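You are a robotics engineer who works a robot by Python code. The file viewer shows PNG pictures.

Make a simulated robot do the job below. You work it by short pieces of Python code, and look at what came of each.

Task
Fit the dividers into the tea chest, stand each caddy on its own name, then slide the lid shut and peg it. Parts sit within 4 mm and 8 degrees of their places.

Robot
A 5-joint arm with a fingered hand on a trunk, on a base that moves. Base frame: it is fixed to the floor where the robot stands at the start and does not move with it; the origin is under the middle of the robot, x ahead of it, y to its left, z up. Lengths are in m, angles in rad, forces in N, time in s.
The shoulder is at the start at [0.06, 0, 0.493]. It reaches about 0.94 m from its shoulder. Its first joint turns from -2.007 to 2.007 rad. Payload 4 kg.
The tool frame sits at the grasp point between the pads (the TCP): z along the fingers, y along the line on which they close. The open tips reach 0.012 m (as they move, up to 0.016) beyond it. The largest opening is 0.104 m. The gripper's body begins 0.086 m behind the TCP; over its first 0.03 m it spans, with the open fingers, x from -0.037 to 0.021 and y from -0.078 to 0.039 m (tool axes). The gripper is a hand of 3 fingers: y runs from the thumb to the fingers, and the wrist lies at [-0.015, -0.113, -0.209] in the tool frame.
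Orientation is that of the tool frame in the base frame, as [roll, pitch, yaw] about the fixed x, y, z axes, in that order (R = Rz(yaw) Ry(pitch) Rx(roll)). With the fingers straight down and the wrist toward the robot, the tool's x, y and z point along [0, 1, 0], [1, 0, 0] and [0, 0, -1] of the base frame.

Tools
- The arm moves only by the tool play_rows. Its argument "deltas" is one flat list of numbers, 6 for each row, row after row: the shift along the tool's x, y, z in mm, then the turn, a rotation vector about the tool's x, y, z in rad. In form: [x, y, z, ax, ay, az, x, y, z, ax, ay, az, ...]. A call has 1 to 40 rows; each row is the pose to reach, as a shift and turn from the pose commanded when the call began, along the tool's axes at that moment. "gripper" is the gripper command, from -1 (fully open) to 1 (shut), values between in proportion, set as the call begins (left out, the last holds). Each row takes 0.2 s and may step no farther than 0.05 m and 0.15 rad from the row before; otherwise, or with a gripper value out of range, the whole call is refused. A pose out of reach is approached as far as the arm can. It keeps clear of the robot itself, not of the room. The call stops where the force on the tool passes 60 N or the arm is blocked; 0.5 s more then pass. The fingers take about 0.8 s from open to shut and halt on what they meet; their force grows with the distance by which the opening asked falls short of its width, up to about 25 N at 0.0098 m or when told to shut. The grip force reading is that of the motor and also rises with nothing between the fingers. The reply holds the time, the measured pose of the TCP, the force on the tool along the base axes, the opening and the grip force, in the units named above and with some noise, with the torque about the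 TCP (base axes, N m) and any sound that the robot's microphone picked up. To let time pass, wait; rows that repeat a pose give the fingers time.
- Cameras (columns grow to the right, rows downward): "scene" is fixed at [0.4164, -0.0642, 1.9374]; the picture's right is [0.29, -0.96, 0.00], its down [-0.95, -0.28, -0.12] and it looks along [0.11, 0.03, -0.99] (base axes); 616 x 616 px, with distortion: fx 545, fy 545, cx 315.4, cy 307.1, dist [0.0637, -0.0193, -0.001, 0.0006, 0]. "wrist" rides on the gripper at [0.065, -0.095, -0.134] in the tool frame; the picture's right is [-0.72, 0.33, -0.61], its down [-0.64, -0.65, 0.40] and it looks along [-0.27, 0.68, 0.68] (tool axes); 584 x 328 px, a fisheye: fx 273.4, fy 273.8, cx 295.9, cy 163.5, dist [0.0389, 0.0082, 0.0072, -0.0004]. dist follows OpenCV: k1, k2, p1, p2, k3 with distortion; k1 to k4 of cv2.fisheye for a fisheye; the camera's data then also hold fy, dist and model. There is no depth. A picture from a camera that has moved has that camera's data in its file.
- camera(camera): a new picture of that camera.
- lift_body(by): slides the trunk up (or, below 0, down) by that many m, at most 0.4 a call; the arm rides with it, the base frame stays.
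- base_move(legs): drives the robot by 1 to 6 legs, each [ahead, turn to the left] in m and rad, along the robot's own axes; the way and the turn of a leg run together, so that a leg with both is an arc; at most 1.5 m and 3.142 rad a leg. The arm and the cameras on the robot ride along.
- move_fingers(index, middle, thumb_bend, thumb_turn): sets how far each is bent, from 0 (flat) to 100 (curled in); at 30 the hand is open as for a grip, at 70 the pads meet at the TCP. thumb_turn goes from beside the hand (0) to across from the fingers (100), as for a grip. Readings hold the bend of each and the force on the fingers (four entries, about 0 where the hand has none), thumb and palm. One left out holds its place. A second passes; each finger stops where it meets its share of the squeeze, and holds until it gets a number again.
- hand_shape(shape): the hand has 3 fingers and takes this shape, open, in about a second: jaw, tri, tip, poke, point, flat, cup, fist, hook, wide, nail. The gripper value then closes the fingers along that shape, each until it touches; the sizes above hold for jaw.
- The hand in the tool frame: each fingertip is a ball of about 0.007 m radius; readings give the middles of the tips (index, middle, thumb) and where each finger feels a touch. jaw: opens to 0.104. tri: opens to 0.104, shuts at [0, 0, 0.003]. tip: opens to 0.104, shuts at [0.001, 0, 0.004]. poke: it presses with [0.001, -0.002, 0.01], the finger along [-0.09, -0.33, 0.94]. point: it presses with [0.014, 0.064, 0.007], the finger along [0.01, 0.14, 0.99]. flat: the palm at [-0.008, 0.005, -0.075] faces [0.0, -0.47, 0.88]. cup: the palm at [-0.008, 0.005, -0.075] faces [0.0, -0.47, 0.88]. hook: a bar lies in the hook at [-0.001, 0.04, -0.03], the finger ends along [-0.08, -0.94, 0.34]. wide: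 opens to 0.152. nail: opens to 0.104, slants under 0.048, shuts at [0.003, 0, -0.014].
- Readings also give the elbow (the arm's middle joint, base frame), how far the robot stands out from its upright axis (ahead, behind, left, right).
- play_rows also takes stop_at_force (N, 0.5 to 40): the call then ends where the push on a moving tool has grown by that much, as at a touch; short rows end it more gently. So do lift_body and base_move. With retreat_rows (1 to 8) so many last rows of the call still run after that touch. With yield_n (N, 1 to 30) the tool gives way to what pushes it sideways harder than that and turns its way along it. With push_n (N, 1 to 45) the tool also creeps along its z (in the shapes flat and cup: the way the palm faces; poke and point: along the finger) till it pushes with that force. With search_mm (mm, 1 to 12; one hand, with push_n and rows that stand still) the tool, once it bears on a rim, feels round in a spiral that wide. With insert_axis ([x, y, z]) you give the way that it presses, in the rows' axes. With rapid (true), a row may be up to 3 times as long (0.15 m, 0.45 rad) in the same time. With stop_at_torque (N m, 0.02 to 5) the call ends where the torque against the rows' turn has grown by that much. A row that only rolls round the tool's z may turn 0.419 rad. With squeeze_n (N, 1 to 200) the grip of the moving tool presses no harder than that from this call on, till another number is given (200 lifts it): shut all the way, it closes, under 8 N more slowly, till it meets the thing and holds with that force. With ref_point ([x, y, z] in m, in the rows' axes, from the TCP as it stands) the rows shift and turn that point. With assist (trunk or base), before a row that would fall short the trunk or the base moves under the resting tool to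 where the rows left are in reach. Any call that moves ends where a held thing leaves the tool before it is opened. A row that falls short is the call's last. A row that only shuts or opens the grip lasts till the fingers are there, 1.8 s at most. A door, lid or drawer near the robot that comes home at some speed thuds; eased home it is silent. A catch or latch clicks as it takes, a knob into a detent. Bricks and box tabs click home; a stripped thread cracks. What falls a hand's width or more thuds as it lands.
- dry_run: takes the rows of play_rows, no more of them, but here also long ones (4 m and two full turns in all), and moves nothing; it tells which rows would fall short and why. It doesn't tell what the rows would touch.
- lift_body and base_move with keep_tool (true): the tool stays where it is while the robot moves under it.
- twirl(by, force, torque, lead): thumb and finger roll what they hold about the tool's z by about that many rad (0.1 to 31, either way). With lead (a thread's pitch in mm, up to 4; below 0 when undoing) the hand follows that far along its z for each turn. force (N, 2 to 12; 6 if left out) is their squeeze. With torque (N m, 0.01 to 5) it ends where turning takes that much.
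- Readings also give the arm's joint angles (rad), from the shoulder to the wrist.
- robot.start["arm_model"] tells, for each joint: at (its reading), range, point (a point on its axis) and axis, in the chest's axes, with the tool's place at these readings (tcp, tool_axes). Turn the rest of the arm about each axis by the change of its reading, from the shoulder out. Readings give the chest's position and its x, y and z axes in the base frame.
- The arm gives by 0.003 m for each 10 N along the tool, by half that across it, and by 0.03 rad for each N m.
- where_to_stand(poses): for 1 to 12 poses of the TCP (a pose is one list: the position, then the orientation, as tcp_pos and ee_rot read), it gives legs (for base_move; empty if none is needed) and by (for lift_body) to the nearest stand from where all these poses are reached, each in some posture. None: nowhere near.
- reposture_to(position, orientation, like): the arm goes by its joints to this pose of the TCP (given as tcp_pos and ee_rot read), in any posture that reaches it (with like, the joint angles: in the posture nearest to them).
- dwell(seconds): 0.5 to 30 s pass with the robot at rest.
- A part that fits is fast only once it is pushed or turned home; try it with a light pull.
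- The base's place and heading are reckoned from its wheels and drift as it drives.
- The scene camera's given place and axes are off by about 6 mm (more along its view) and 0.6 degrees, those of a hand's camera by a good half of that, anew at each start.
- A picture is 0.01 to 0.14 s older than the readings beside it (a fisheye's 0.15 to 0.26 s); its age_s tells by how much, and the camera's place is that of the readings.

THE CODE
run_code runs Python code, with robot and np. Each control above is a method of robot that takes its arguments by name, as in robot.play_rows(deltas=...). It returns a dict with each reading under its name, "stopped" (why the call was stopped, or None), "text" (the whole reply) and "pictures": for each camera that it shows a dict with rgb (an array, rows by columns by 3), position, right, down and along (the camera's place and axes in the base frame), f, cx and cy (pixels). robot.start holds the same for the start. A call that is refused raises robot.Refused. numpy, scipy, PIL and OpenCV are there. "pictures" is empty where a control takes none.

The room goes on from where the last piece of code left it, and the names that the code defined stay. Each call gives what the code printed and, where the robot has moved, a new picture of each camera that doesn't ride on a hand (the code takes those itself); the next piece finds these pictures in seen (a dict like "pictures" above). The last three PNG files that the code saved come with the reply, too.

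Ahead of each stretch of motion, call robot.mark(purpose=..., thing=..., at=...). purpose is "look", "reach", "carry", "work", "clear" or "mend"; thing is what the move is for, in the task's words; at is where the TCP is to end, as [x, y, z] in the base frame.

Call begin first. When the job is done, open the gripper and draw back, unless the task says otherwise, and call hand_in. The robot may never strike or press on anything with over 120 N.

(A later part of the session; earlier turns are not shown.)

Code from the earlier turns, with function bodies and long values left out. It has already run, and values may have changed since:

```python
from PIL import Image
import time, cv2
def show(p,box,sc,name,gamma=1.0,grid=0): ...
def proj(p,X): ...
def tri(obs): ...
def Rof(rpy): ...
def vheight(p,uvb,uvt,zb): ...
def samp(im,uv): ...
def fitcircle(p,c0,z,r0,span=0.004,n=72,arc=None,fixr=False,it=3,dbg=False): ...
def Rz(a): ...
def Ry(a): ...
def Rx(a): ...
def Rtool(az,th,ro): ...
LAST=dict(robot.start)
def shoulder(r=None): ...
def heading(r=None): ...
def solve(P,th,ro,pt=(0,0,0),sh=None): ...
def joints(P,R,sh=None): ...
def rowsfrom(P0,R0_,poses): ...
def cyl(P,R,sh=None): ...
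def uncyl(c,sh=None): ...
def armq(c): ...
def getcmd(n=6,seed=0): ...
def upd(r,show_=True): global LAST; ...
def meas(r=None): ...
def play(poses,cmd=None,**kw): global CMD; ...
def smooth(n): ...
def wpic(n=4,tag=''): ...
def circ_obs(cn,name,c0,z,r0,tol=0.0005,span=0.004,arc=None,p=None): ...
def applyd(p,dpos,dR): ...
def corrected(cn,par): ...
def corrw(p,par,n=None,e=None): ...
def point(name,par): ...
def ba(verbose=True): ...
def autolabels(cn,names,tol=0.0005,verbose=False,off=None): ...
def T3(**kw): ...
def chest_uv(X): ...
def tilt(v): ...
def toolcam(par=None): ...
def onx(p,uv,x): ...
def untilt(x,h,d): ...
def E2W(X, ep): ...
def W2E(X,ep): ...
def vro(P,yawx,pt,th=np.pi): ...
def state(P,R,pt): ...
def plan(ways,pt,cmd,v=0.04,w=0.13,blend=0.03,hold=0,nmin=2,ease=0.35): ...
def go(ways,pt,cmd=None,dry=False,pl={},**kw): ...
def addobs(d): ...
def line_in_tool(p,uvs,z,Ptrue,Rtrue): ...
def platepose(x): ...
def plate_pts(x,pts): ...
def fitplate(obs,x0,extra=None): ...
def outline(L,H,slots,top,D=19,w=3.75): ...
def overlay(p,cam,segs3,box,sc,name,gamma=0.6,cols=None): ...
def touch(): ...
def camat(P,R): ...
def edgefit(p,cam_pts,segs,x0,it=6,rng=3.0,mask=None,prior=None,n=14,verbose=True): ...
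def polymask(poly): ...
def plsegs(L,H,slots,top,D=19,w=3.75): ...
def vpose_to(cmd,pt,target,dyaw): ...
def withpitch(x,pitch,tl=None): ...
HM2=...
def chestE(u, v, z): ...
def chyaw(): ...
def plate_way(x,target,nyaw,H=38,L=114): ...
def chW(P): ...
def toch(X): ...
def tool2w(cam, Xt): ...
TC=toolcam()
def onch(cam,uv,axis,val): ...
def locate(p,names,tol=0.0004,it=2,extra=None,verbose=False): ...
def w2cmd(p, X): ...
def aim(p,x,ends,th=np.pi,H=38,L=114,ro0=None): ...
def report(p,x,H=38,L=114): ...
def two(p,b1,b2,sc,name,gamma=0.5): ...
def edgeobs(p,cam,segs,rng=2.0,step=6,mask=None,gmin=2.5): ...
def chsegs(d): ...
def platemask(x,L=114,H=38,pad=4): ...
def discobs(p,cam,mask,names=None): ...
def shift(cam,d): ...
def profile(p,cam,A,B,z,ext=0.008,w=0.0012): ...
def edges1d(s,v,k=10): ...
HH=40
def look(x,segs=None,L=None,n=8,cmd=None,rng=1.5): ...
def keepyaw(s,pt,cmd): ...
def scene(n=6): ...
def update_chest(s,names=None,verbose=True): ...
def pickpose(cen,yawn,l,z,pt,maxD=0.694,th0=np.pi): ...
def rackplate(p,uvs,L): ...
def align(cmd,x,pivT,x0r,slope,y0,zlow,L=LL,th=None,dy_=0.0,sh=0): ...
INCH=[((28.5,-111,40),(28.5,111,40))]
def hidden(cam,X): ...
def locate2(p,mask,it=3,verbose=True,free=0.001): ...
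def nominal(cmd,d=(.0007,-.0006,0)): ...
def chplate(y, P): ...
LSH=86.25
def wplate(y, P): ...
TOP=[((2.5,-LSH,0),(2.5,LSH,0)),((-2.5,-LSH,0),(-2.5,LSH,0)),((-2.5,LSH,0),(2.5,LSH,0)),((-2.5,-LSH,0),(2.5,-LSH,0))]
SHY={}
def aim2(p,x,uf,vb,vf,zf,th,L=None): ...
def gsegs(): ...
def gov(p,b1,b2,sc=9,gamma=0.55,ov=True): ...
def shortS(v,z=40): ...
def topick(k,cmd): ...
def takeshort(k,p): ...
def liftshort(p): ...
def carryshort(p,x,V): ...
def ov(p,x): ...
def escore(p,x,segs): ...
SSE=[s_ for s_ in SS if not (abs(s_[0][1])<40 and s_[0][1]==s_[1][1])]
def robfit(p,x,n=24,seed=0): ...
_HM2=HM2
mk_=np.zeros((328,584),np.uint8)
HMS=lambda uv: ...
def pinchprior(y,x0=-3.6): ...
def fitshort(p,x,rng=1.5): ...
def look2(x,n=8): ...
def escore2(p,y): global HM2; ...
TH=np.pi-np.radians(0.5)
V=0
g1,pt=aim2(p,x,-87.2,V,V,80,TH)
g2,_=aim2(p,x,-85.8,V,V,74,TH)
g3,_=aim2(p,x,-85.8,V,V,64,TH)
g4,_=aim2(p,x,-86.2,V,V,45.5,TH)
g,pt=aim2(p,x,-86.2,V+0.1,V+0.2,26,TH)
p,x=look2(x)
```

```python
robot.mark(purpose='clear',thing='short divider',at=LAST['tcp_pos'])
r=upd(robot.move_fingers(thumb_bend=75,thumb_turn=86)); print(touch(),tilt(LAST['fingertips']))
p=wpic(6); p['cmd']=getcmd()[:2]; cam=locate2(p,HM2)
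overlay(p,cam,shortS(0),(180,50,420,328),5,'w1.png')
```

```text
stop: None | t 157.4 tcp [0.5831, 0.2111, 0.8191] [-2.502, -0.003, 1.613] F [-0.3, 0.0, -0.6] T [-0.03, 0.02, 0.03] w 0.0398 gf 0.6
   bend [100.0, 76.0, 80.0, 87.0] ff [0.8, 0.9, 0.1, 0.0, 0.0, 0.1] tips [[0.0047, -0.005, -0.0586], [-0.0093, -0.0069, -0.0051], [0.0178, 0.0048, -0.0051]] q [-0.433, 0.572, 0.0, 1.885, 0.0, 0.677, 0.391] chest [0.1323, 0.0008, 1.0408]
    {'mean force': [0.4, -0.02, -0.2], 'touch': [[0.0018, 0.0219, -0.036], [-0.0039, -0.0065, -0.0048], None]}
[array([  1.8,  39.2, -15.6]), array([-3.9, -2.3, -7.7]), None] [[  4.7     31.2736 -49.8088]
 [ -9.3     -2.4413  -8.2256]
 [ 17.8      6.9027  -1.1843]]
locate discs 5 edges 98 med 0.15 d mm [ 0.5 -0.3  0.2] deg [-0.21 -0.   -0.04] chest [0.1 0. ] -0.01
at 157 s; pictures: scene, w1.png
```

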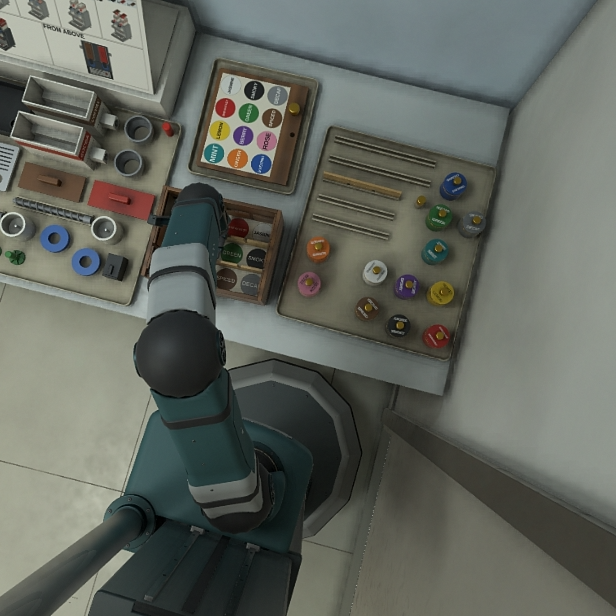

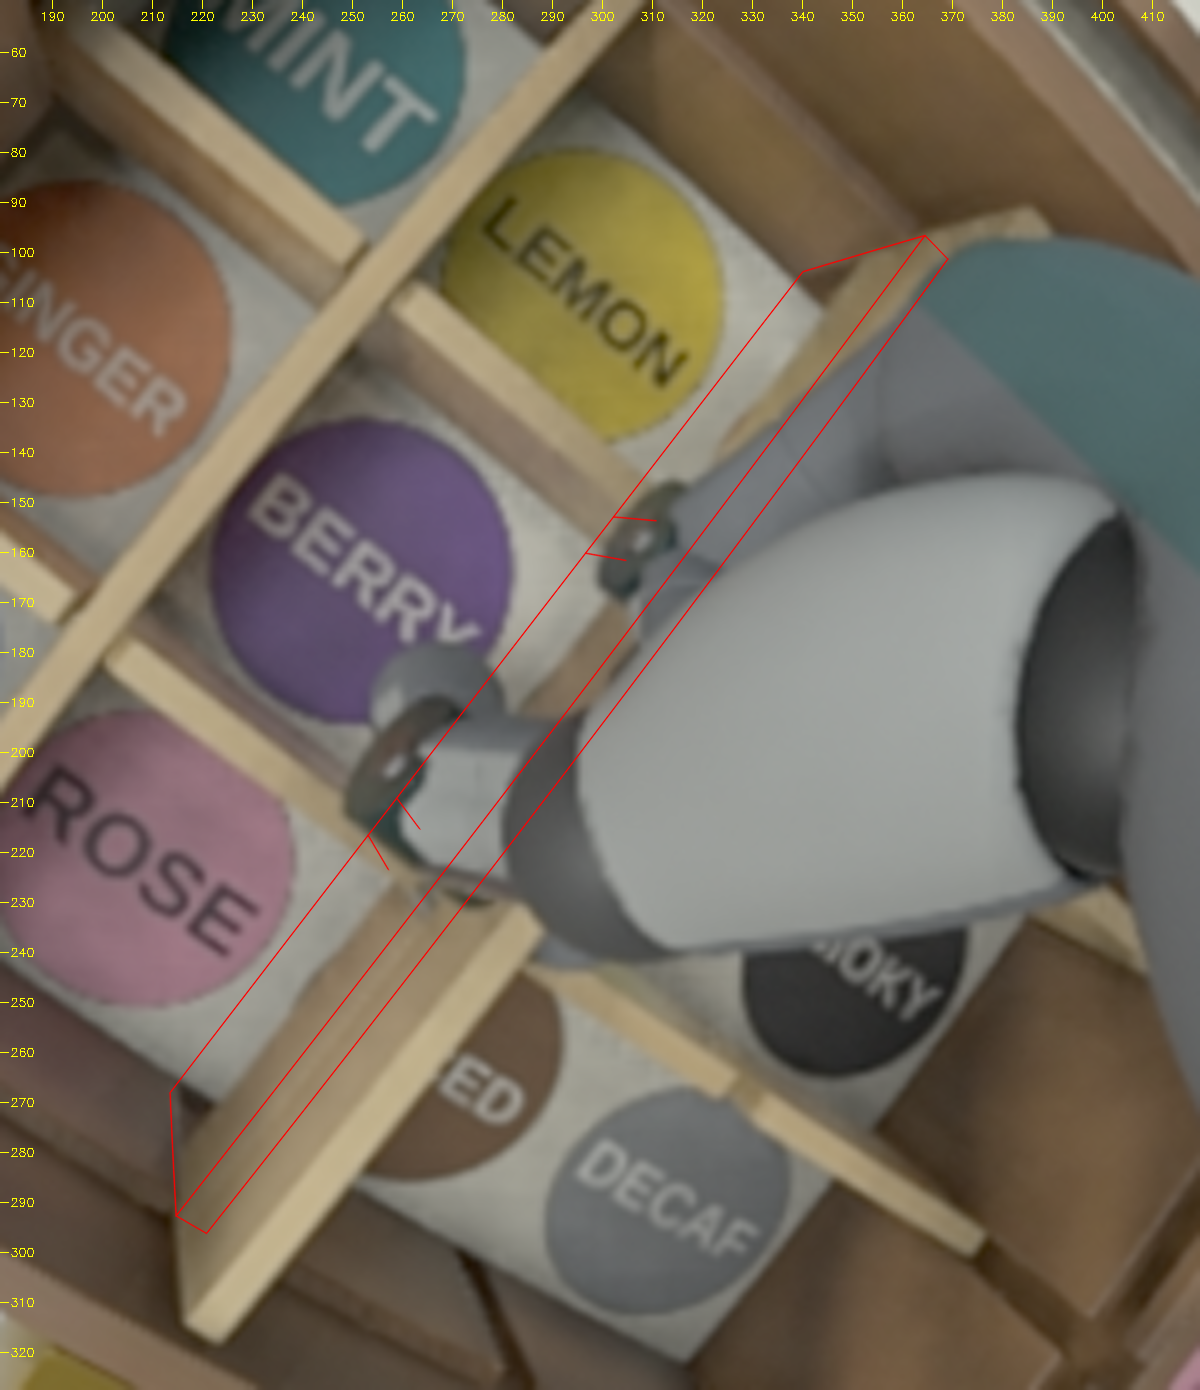

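```python
r=upd(robot.move_fingers(middle=71)); print(touch(),tilt(LAST['fingertips']))
p=wpic(6); p['cmd']=getcmd()[:2]; cam=locate2(p,HM2)
overlay(p,cam,shortS(0),(180,50,420,328),5,'w1.png')
```

```text
stop: None | t 158.4 tcp [0.583, 0.2113, 0.8192] [-2.501, -0.003, 1.612] F [0.8, 0.2, 0.5] T [0.03, -0.02, 0.02] w 0.0409 gf 0.1
   bend [100.0, 71.0, 81.0, 87.0] ff [0.2, 0.0, 0.0, 0.0, 0.0, 0.0] tips [[0.005, -0.0059, -0.0585], [-0.0108, 0.0051, 0.0022], [0.0178, 0.0048, -0.0051]] q [-0.433, 0.572, 0.0, 1.885, 0.0, 0.677, 0.393] chest [0.1322, 0.0009, 1.0408]
    {'mean force': [0.13, -0.02, -0.01]}
[] [[  5.      30.4947 -50.2706]
 [-10.8      2.749    4.8263]
 [ 17.8      6.9027  -1.1843]]
locate discs 5 edges 96 med 0.14 d mm [ 0.7 -0.7 -0. ] deg [-0.2  -0.01 -0.07] chest [-0.  -0.1] 0.02
at 158 s; pictures: scene, w1.png
```

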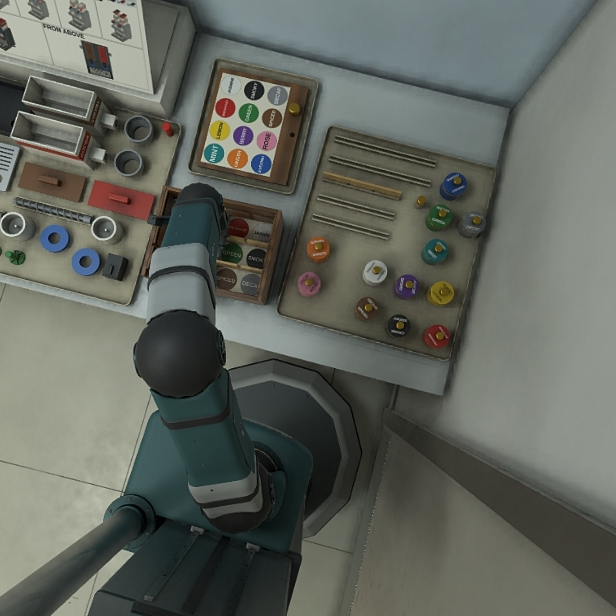

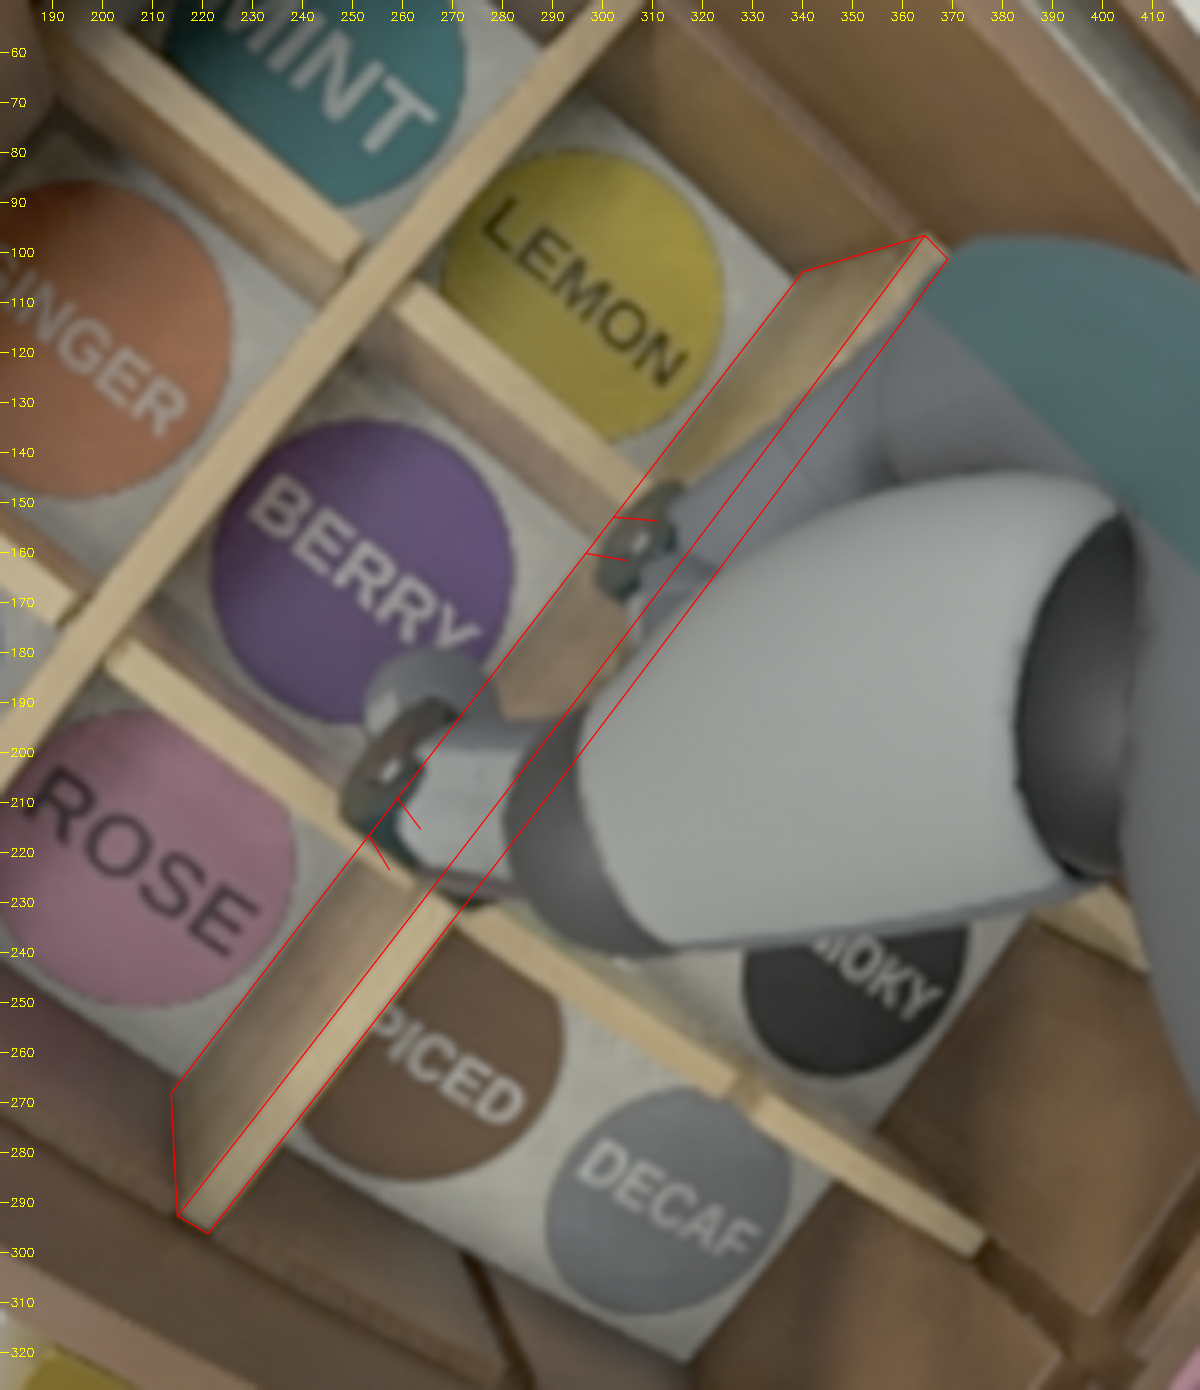

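```python
INCH.append(((83,0,40),(-83,0,40)))
PS=untilt(-2.2,15,-18.0)
def topick(k,cmd):
    s0=state(*cmd,PS); a=keepyaw(s0+[0,0,0.072,0,0],PS,cmd); a[3]=np.pi
    g,_,_=pickpose(SHY[k][:3]/1000,SHY[k][3]-np.radians(1.5),0,0.8032+0.036,PS)
    b=g.copy(); b[2]=a[2]-0.015
    robot.mark(purpose='reach',thing='short divider',at=[float(v) for v in solve(g[:3]-[0,0,0.036],g[3],g[4],PS)[0]])
    r=go([a,b,g],PS,cmd=cmd,pl=dict(v=0.04,blend=[0.035,0.06],hold=0))
    r=upd(robot.move_fingers(middle=75)); print(tilt(LAST['fingertips']))
    p=wpic(8); p['cmd']=getcmd()[:2]; cam=camat(*p['cmd'])
    y=edgefit(p,lambda y,P:proj(cam,wplate(np.r_[y,804,SHY[k][3],0,0],P)),TOP,SHY[k][:2],mask=HM2,rng=1.5,n=25); print(y,SHY[k]); SHY[k][:2]=y
    overlay(p,cam,[(wplate(np.r_[SHY[k],0,0],a)[0],wplate(np.r_[SHY[k],0,0],b)[0]) for a,b in TOP],(150,0,450,328),4,'w1.png'); return p
p=topick(1,p['cmd']); PS1=p
```

```text
stop: None | t 162.8 tcp [0.8262, -0.0313, 0.8201] [-2.495, 0.0, 0.0] F [0.1, 1.0, 0.3] T [-0.01, -0.03, -0.03] w 0.0409 gf 0.1
   bend [100.0, 71.0, 81.0, 87.0] ff [0.0, 0.1, 0.1, 0.1, 0.0, 0.0] tips [[0.005, -0.0059, -0.0585], [-0.0108, 0.0051, 0.0022], [0.0178, 0.0048, -0.0051]] q [0.106, 0.958, 0.0, 1.152, 0.0, 1.033, 1.463] chest [0.1323, 0.0008, 1.0408]
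    {"joints allow a turn about the tool's z of": [0.349, 0.0]}
stop: None | t 163.6 tcp [0.826, -0.0312, 0.8203] [-2.495, -0.001, -0.002] F [-0.4, 0.0, 0.1] T [-0.02, 0.02, 0.02] w 0.0409 gf 0.1
   bend [100.0, 75.0, 81.0, 87.0] ff [0.0, 0.0, 0.0, 0.1, 0.0, 0.0] tips [[0.005, -0.0059, -0.0585], [-0.0103, -0.0032, -0.0056], [0.0178, 0.0048, -0.0051]] q [0.106, 0.956, 0.0, 1.154, 0.0, 1.031, 1.464] chest [0.1322, 0.0008, 1.0408]
    {'mean force': [-0.08, 0.38, 0.22]}
[[  5.      30.4947 -50.2706]
 [-10.3      0.8146  -6.3982]
 [ 17.8      6.9027  -1.1843]]
edgefit n 47 / 148 med 0.15
[825.2319 -45.2566] [824.2171 -44.9535 803.9219   0.0265]
at 164 s; pictures: scene, w1.png
```

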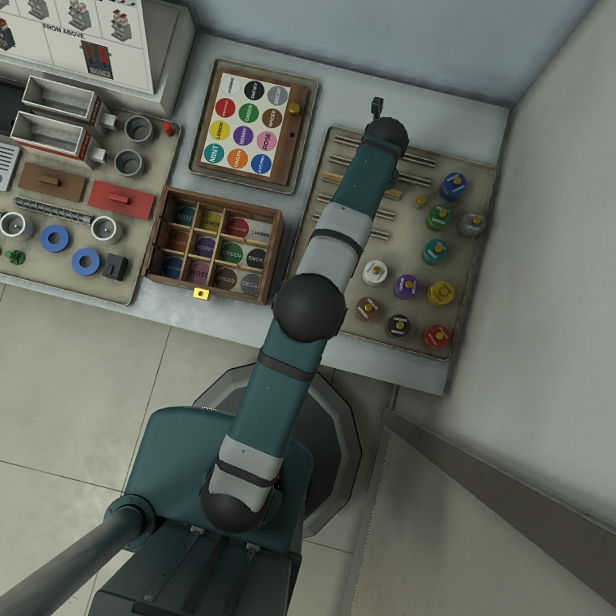

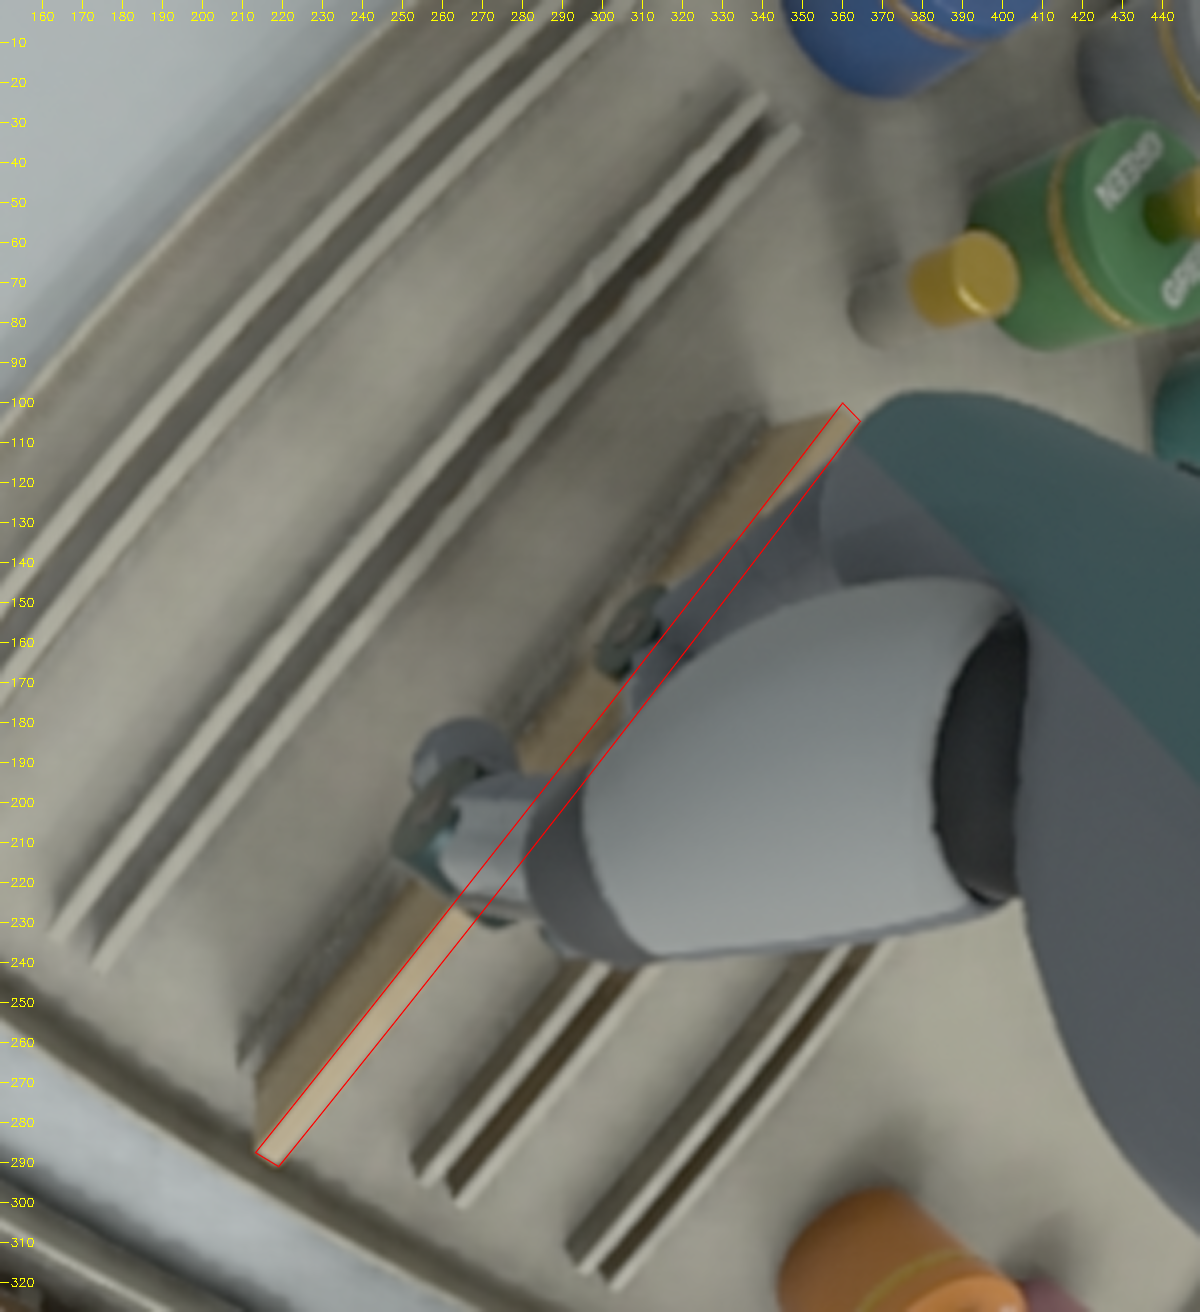

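```python
SHY[1][0]=824.8
def takeshort(k,p):
    g,_,_=pickpose(SHY[k][:3]/1000,SHY[k][3]-np.radians(1.5),0,0.8032,PS)
    r=go([g+[0,0,0.022,0,0],g],PS,cmd=p['cmd'],pl=dict(v=0.008,blend=0.006,hold=0),stop_at_force=5); print(touch())
    if r['stopped']: return None
    r=upd(robot.move_fingers(thumb_bend=74,thumb_turn=100)); print(touch(), tilt(LAST['fingertips']))
    p=wpic(4); p['cmd']=getcmd()[:2]; print(state(*p['cmd'],PS),g)
    show(p,(150,40,450,328),4,'w2.png',0.6,10); return p
p=takeshort(1,p)
if p is not None and LAST['finger forces'][4]>0.8: p,x=liftshort(p)
```

```text
stop: None | t 165.7 tcp [0.8239, -0.0308, 0.7857] [-2.495, 0.002, -0.001] F [-4.1, -0.4, 1.0] T [-0.02, 0.03, -0.21] w 0.0404 gf 9.9
   bend [100.0, 75.0, 81.0, 87.0] ff [7.7, 11.5, 0.1, 0.1, 0.1, 0.0] tips [[0.0053, -0.0053, -0.0572], [-0.0092, -0.0011, -0.0052], [0.0178, 0.0048, -0.0051]] q [0.106, 1.012, 0.0, 1.155, 0.0, 0.976, 1.464] chest [0.1319, 0.0008, 1.0408]
    {'touch': [[0.0031, 0.0218, -0.0364], [-0.0016, 0.0348, -0.0358], None], "joints allow a turn about the tool's z of": [0.349, 0.0]}
[array([  3.1,  39.3, -16. ]), array([-1.6, 49.3, -7.6]), None]
stop: None | t 167.0 tcp [0.8254, -0.0294, 0.7856] [-2.497, 0.002, -0.002] F [-0.3, 0.0, 0.1] T [-0.03, -0.01, -0.1] w 0.04 gf 4.0
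   bend [100.0, 75.0, 68.0, 95.0] ff [0.1, 3.6, 0.1, 0.1, 3.2, 0.0] tips [[0.0053, -0.0053, -0.0572], [-0.0101, -0.0035, -0.0049], [0.0059, -0.0054, -0.0032]] q [0.106, 1.014, 0.0, 1.154, 0.0, 0.974, 1.466] chest [0.1322, 0.0008, 1.0408]
    {'mean force': [-1.08, 0.08, 0.25], 'touch': [None, [-0.0046, -0.004, -0.0043], [-0.0018, -0.0115, -0.0071]]}
[None, array([-4.6, -0.6, -5.8]), array([ -1.8,  -4.9, -12.6])] [[  5.3     30.1915 -48.8713]
 [-10.1      0.1537  -6.0197]
 [  5.9     -2.3868  -5.8055]]
[ 0.8243 -0.0455  0.8038  3.1418  1.4636] [ 0.8248 -0.0453  0.8032  3.1416  1.4639]
stop: None | t 169.1 tcp [0.8287, -0.0298, 0.8605] [-2.495, 0.0, 0.0] F [0.9, -0.6, 0.0] T [-0.04, 0.0, -0.02] w 0.0364 gf 1.9
   bend [99.0, 74.0, 67.0, 96.0] ff [0.1, 2.4, 0.0, 0.0, 2.4, 0.0] tips [[0.0057, -0.0027, -0.0568], [-0.0105, -0.001, -0.0039], [0.0061, -0.0022, -0.0054]] q [0.105, 0.908, 0.0, 1.126, 0.0, 1.108, 1.466] chest [0.1323, 0.0008, 1.0408]
    {'mean force': [-0.13, 0.25, -0.13], 'touch': [None, [-0.0065, -0.0026, -0.0051], [0.0003, -0.0012, -0.0055]], "joints allow a turn about the tool's z of": [0.349, 0.0]}
[None, array([-6.5,  1. , -5.6]), array([ 0.3,  2.4, -5.1])] [[  5.7     32.0272 -46.9871]
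 [-10.5      1.5485  -3.7165]
 [  6.1      1.4929  -5.6366]]
at 169 s; pictures: scene, w2.png, w1.png
```

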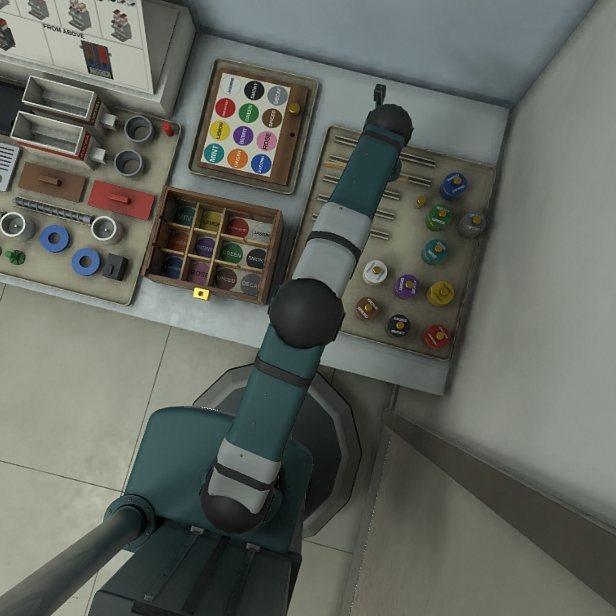

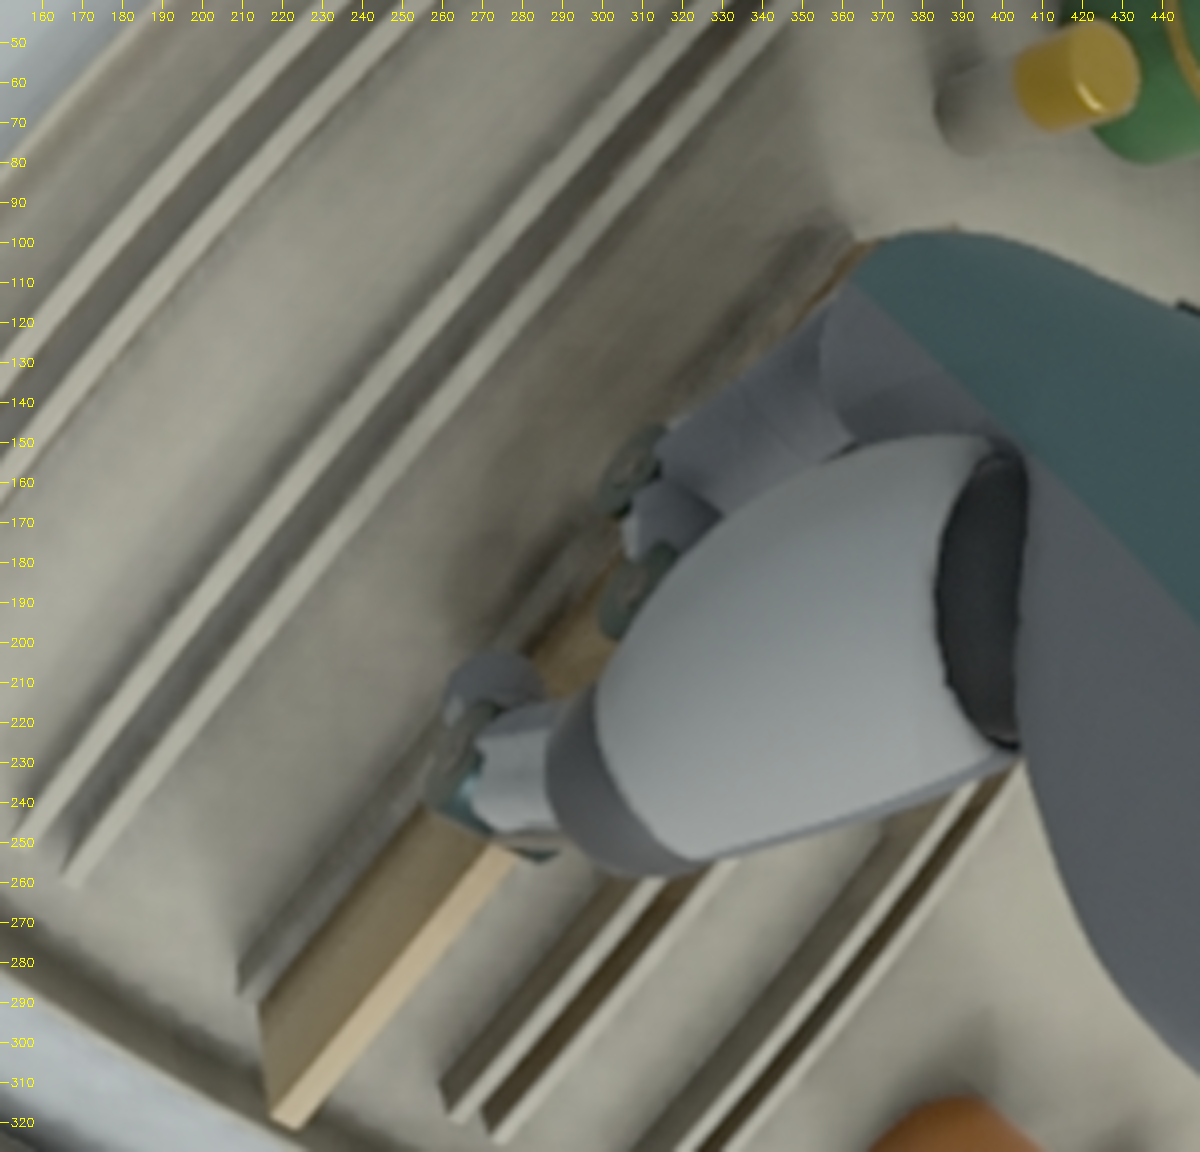

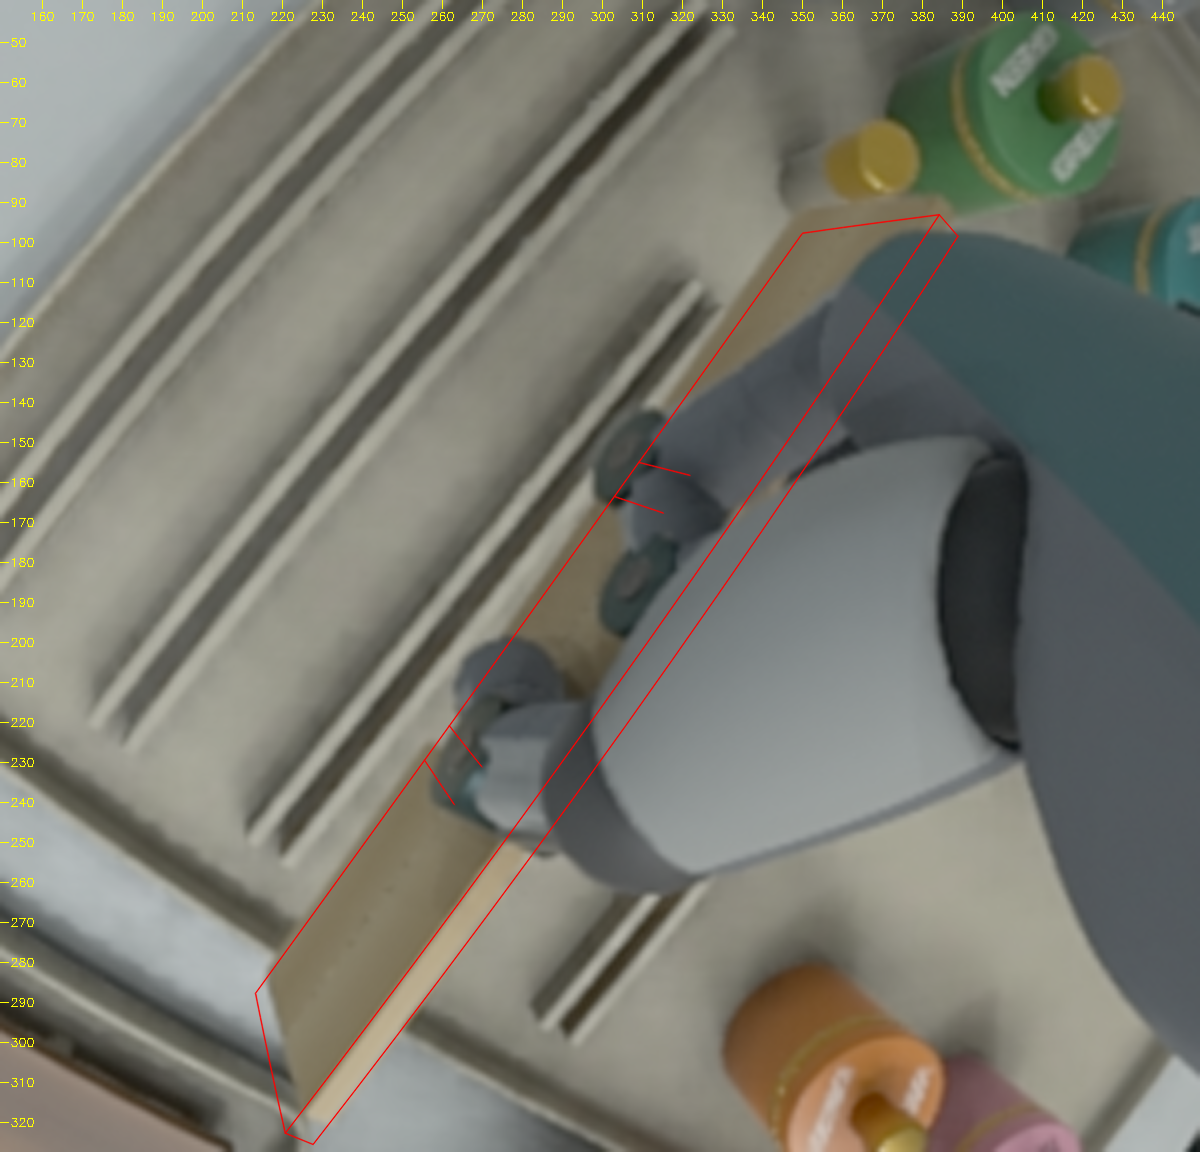

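```python
x=fitplate([((2.5,LSH,40),(349.5,91.8)),((2.5,LSH,0),(383.5,88)),((2.5,-LSH,40),(216.3,283.5)),((2.5,-LSH,0),(224,317.5)),((-2.5,-LSH,0),(230.8,320.5))],x)
x=fitshort(p,x); print(x[:3],np.degrees(x[3:])); ov(p,x); Image.open('w1.png').save('w2.png')
def carryshort(p,x,V,v=0.03):
    cmd=p['cmd']
    g,pt=aim(nominal(cmd,(.0008,-.0003,0)),x,[(LSH-1.2,V,87),(-LSH-1.2,V,87)],np.pi,HH,LSH,ro0=0.5)
    s0=state(*cmd,pt); a=s0+[-0.025,0.02,0.04,0,-0.11]; b=g+[0,0,0.022,0,0]
    robot.mark(purpose='carry',thing='short divider',at=[float(v) for v in solve(g[:3]-[0,0,0.06],g[3],g[4],pt)[0]])
    r=go([a,b,g],pt,cmd=cmd,pl=dict(v=v,w=0.1,blend=[0.03,0.03],hold=2)); print(touch())
    return look2(x)
V=-57
if abs(np.degrees(x[5]))<4: p,x=carryshort(p,x,V)
```

```text
pos [ -2.6775  15.4439 -16.5235] deg [-5.5135  6.6011 -1.4754] sd [0.2559 0.7862 0.3409] [0.394  0.5304 0.7473] res [-0.   0.2 -0.  -0.2  0.  -0.5 -0.   0.4  0.1 -0. ]
[ -3.2222  16.402  -16.771 ] [-5.2111  8.4147 -0.8237]
stop: None | t 174.2 tcp [0.5875, 0.1523, 0.8794] [-2.496, -0.001, 1.556] F [0.2, -0.4, 0.3] T [0.02, 0.03, 0.01] w 0.0376 gf 3.8
   bend [100.0, 75.0, 66.0, 96.0] ff [0.2, 3.2, 0.0, 0.0, 3.0, 0.0] tips [[0.0059, -0.0043, -0.0582], [-0.0106, -0.0017, -0.0055], [0.0061, -0.0022, -0.0054]] q [-0.305, 0.415, 0.0, 1.934, 0.0, 0.792, 0.319] chest [0.1322, 0.0009, 1.0408]
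    {'mean force': [0.25, 0.06, -0.78], 'touch': [None, [-0.0049, -0.0025, -0.0051], [-0.0004, -0.0022, -0.0055]], "joints allow a turn about the tool's z of": [0.0, 0.0]}
[None, array([-4.9,  1.1, -5.6]), array([-0.4,  1.6, -5.7])]
[4446, 4446, 4446, 4446, 4446, 4446, 4446, 2243]
locate discs 3 edges 94 med 0.1 d mm [ 0.8 -1.  -0.1] deg [-0.12 -0.17 -0.1 ] chest [-0.  -0.2] 0.02
hand [ -3.5  16.9 -16. ] [-3.6  7.4  0.4] bottom [[84.7, -60.9, 85.7], [-87.7, -56.3, 86.5]] top [[84.8, -65.9, 125.4], [-87.7, -61.4, 126.2]]
at 174 s; pictures: scene, w2.png, w1.png
```

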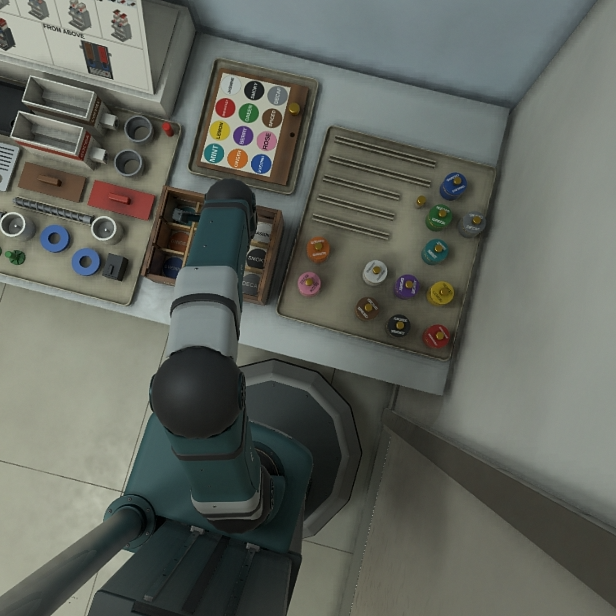

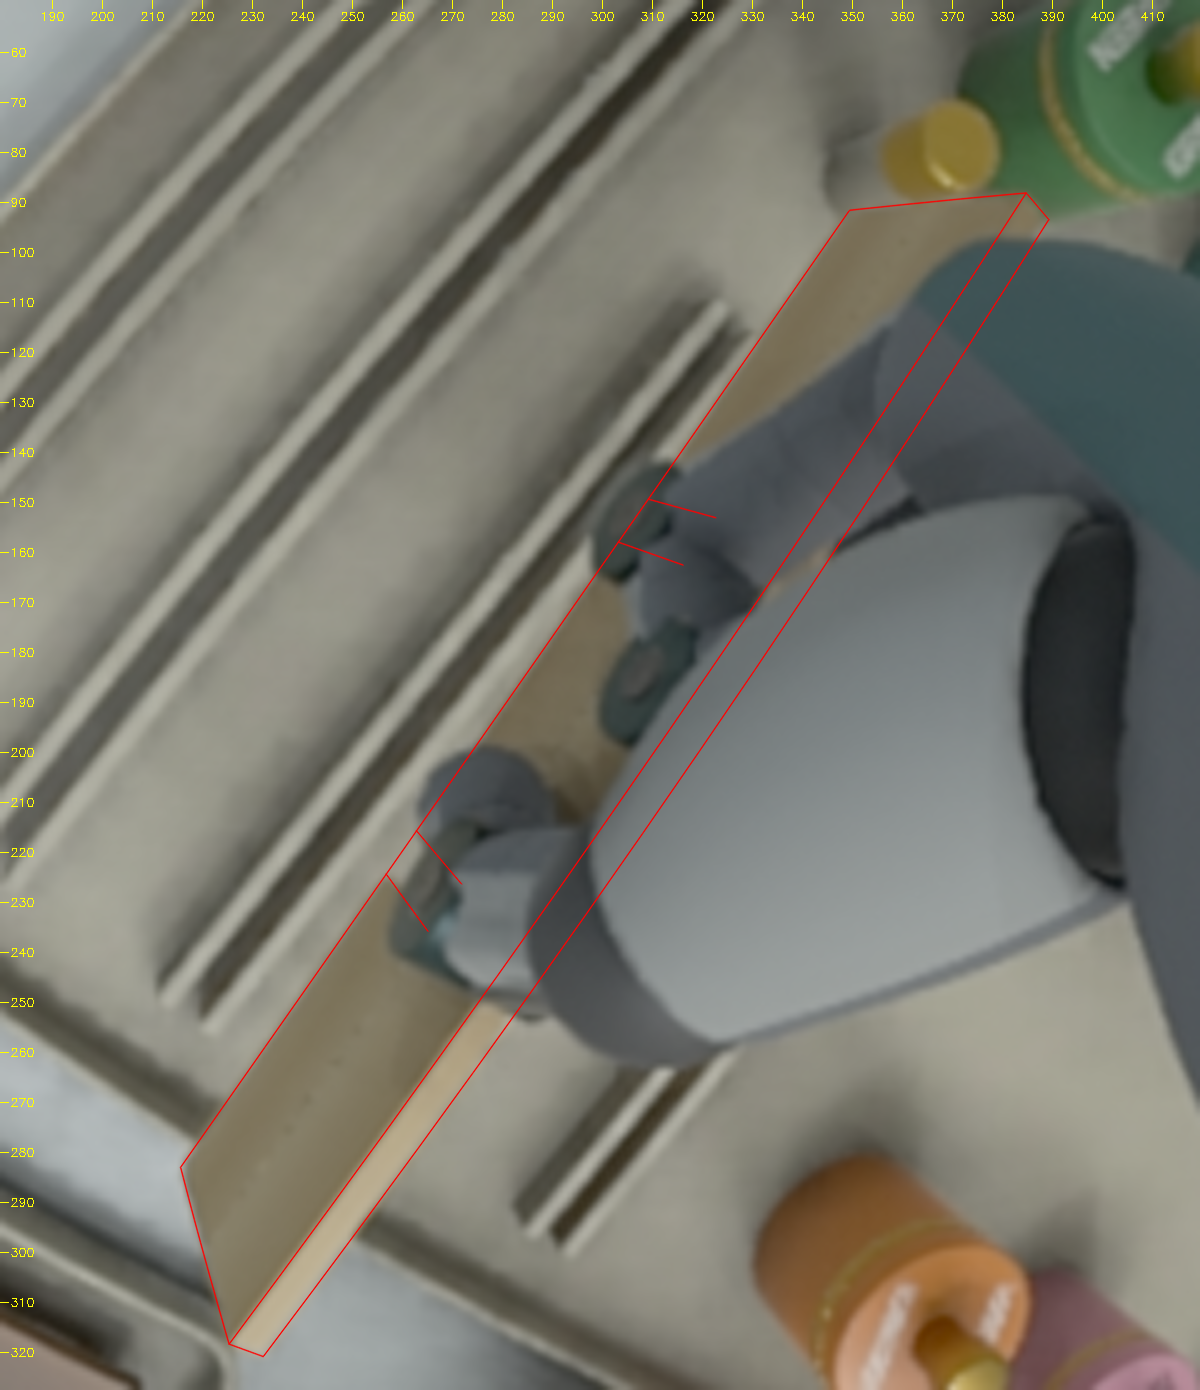

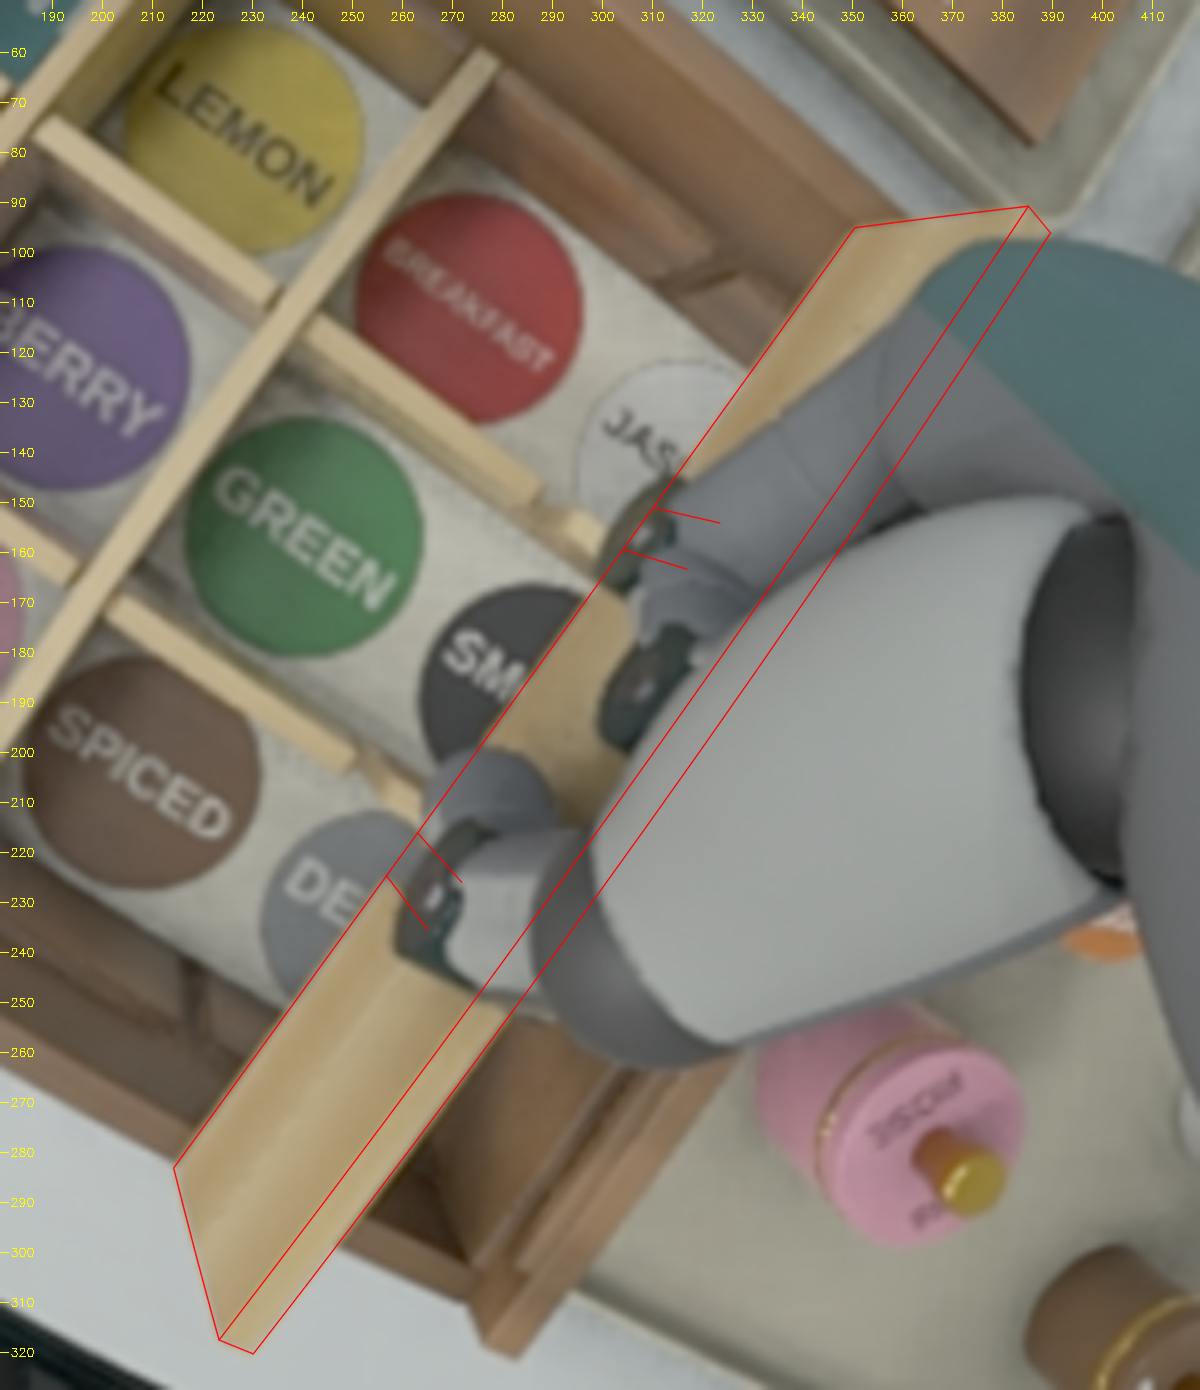

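```python
TH=np.pi-np.radians(0.3)
g1,pt=aim2(p,x,-87.2,V,V,80,TH); g2,_=aim2(p,x,-85.8,V,V,74,TH); g3,_=aim2(p,x,-85.8,V,V,64,TH); g4,_=aim2(p,x,-86.2,V,V,45.5,TH)
r=go([g1,g2,g3,g4],pt,cmd=p['cmd'],pl=dict(v=0.005,w=0.03,blend=0.002,hold=2),stop_at_force=3.5); print(touch())
p,x=look2(x)
```

```text
back z 79.6 pitch 0.1 tilt 7.4
back z 73.6 pitch 0.1 tilt 7.4
back z 63.6 pitch 0.1 tilt 7.4
back z 45.1 pitch 0.1 tilt 7.4
stop: None | t 177.2 tcp [0.5872, 0.1526, 0.8388] [-2.505, -0.003, 1.583] F [0.4, -0.1, 0.3] T [0.0, -0.01, 0.03] w 0.0376 gf 2.9
   bend [100.0, 75.0, 66.0, 96.0] ff [0.2, 3.3, 0.0, 0.1, 3.0, 0.0] tips [[0.0059, -0.0043, -0.0582], [-0.0106, -0.0017, -0.0055], [0.0061, -0.0022, -0.0054]] q [-0.309, 0.496, 0.0, 1.951, 0.0, 0.686, 0.297] chest [0.1322, 0.0009, 1.0408]
    {'mean force': [-0.14, 0.18, -0.24], 'touch': [None, [-0.0045, -0.0034, -0.0048], [-0.0003, -0.0037, -0.005]], "joints allow a turn about the tool's z of": [0.0, 0.0]}
[None, array([-4.5,  0.2, -5.9]), array([-0.3,  0.1, -6.2])]
[4651, 4651, 4651, 4651, 4651, 4651, 4651, 2256]
locate discs 1 edges 90 med 0.13 d mm [ 1.  -0.6 -1.1] deg [-0.03 -0.33 -0.03] chest [-0.4  0.3] 0.04
hand [ -3.5  16.7 -16.2] [-3.6  7.3  0.5] bottom [[86.6, -56.7, 44.8], [-85.9, -56.7, 44.4]] top [[86.5, -61.8, 84.5], [-86.0, -61.8, 84.1]]
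at 177 s; pictures: scene, w1.png
```

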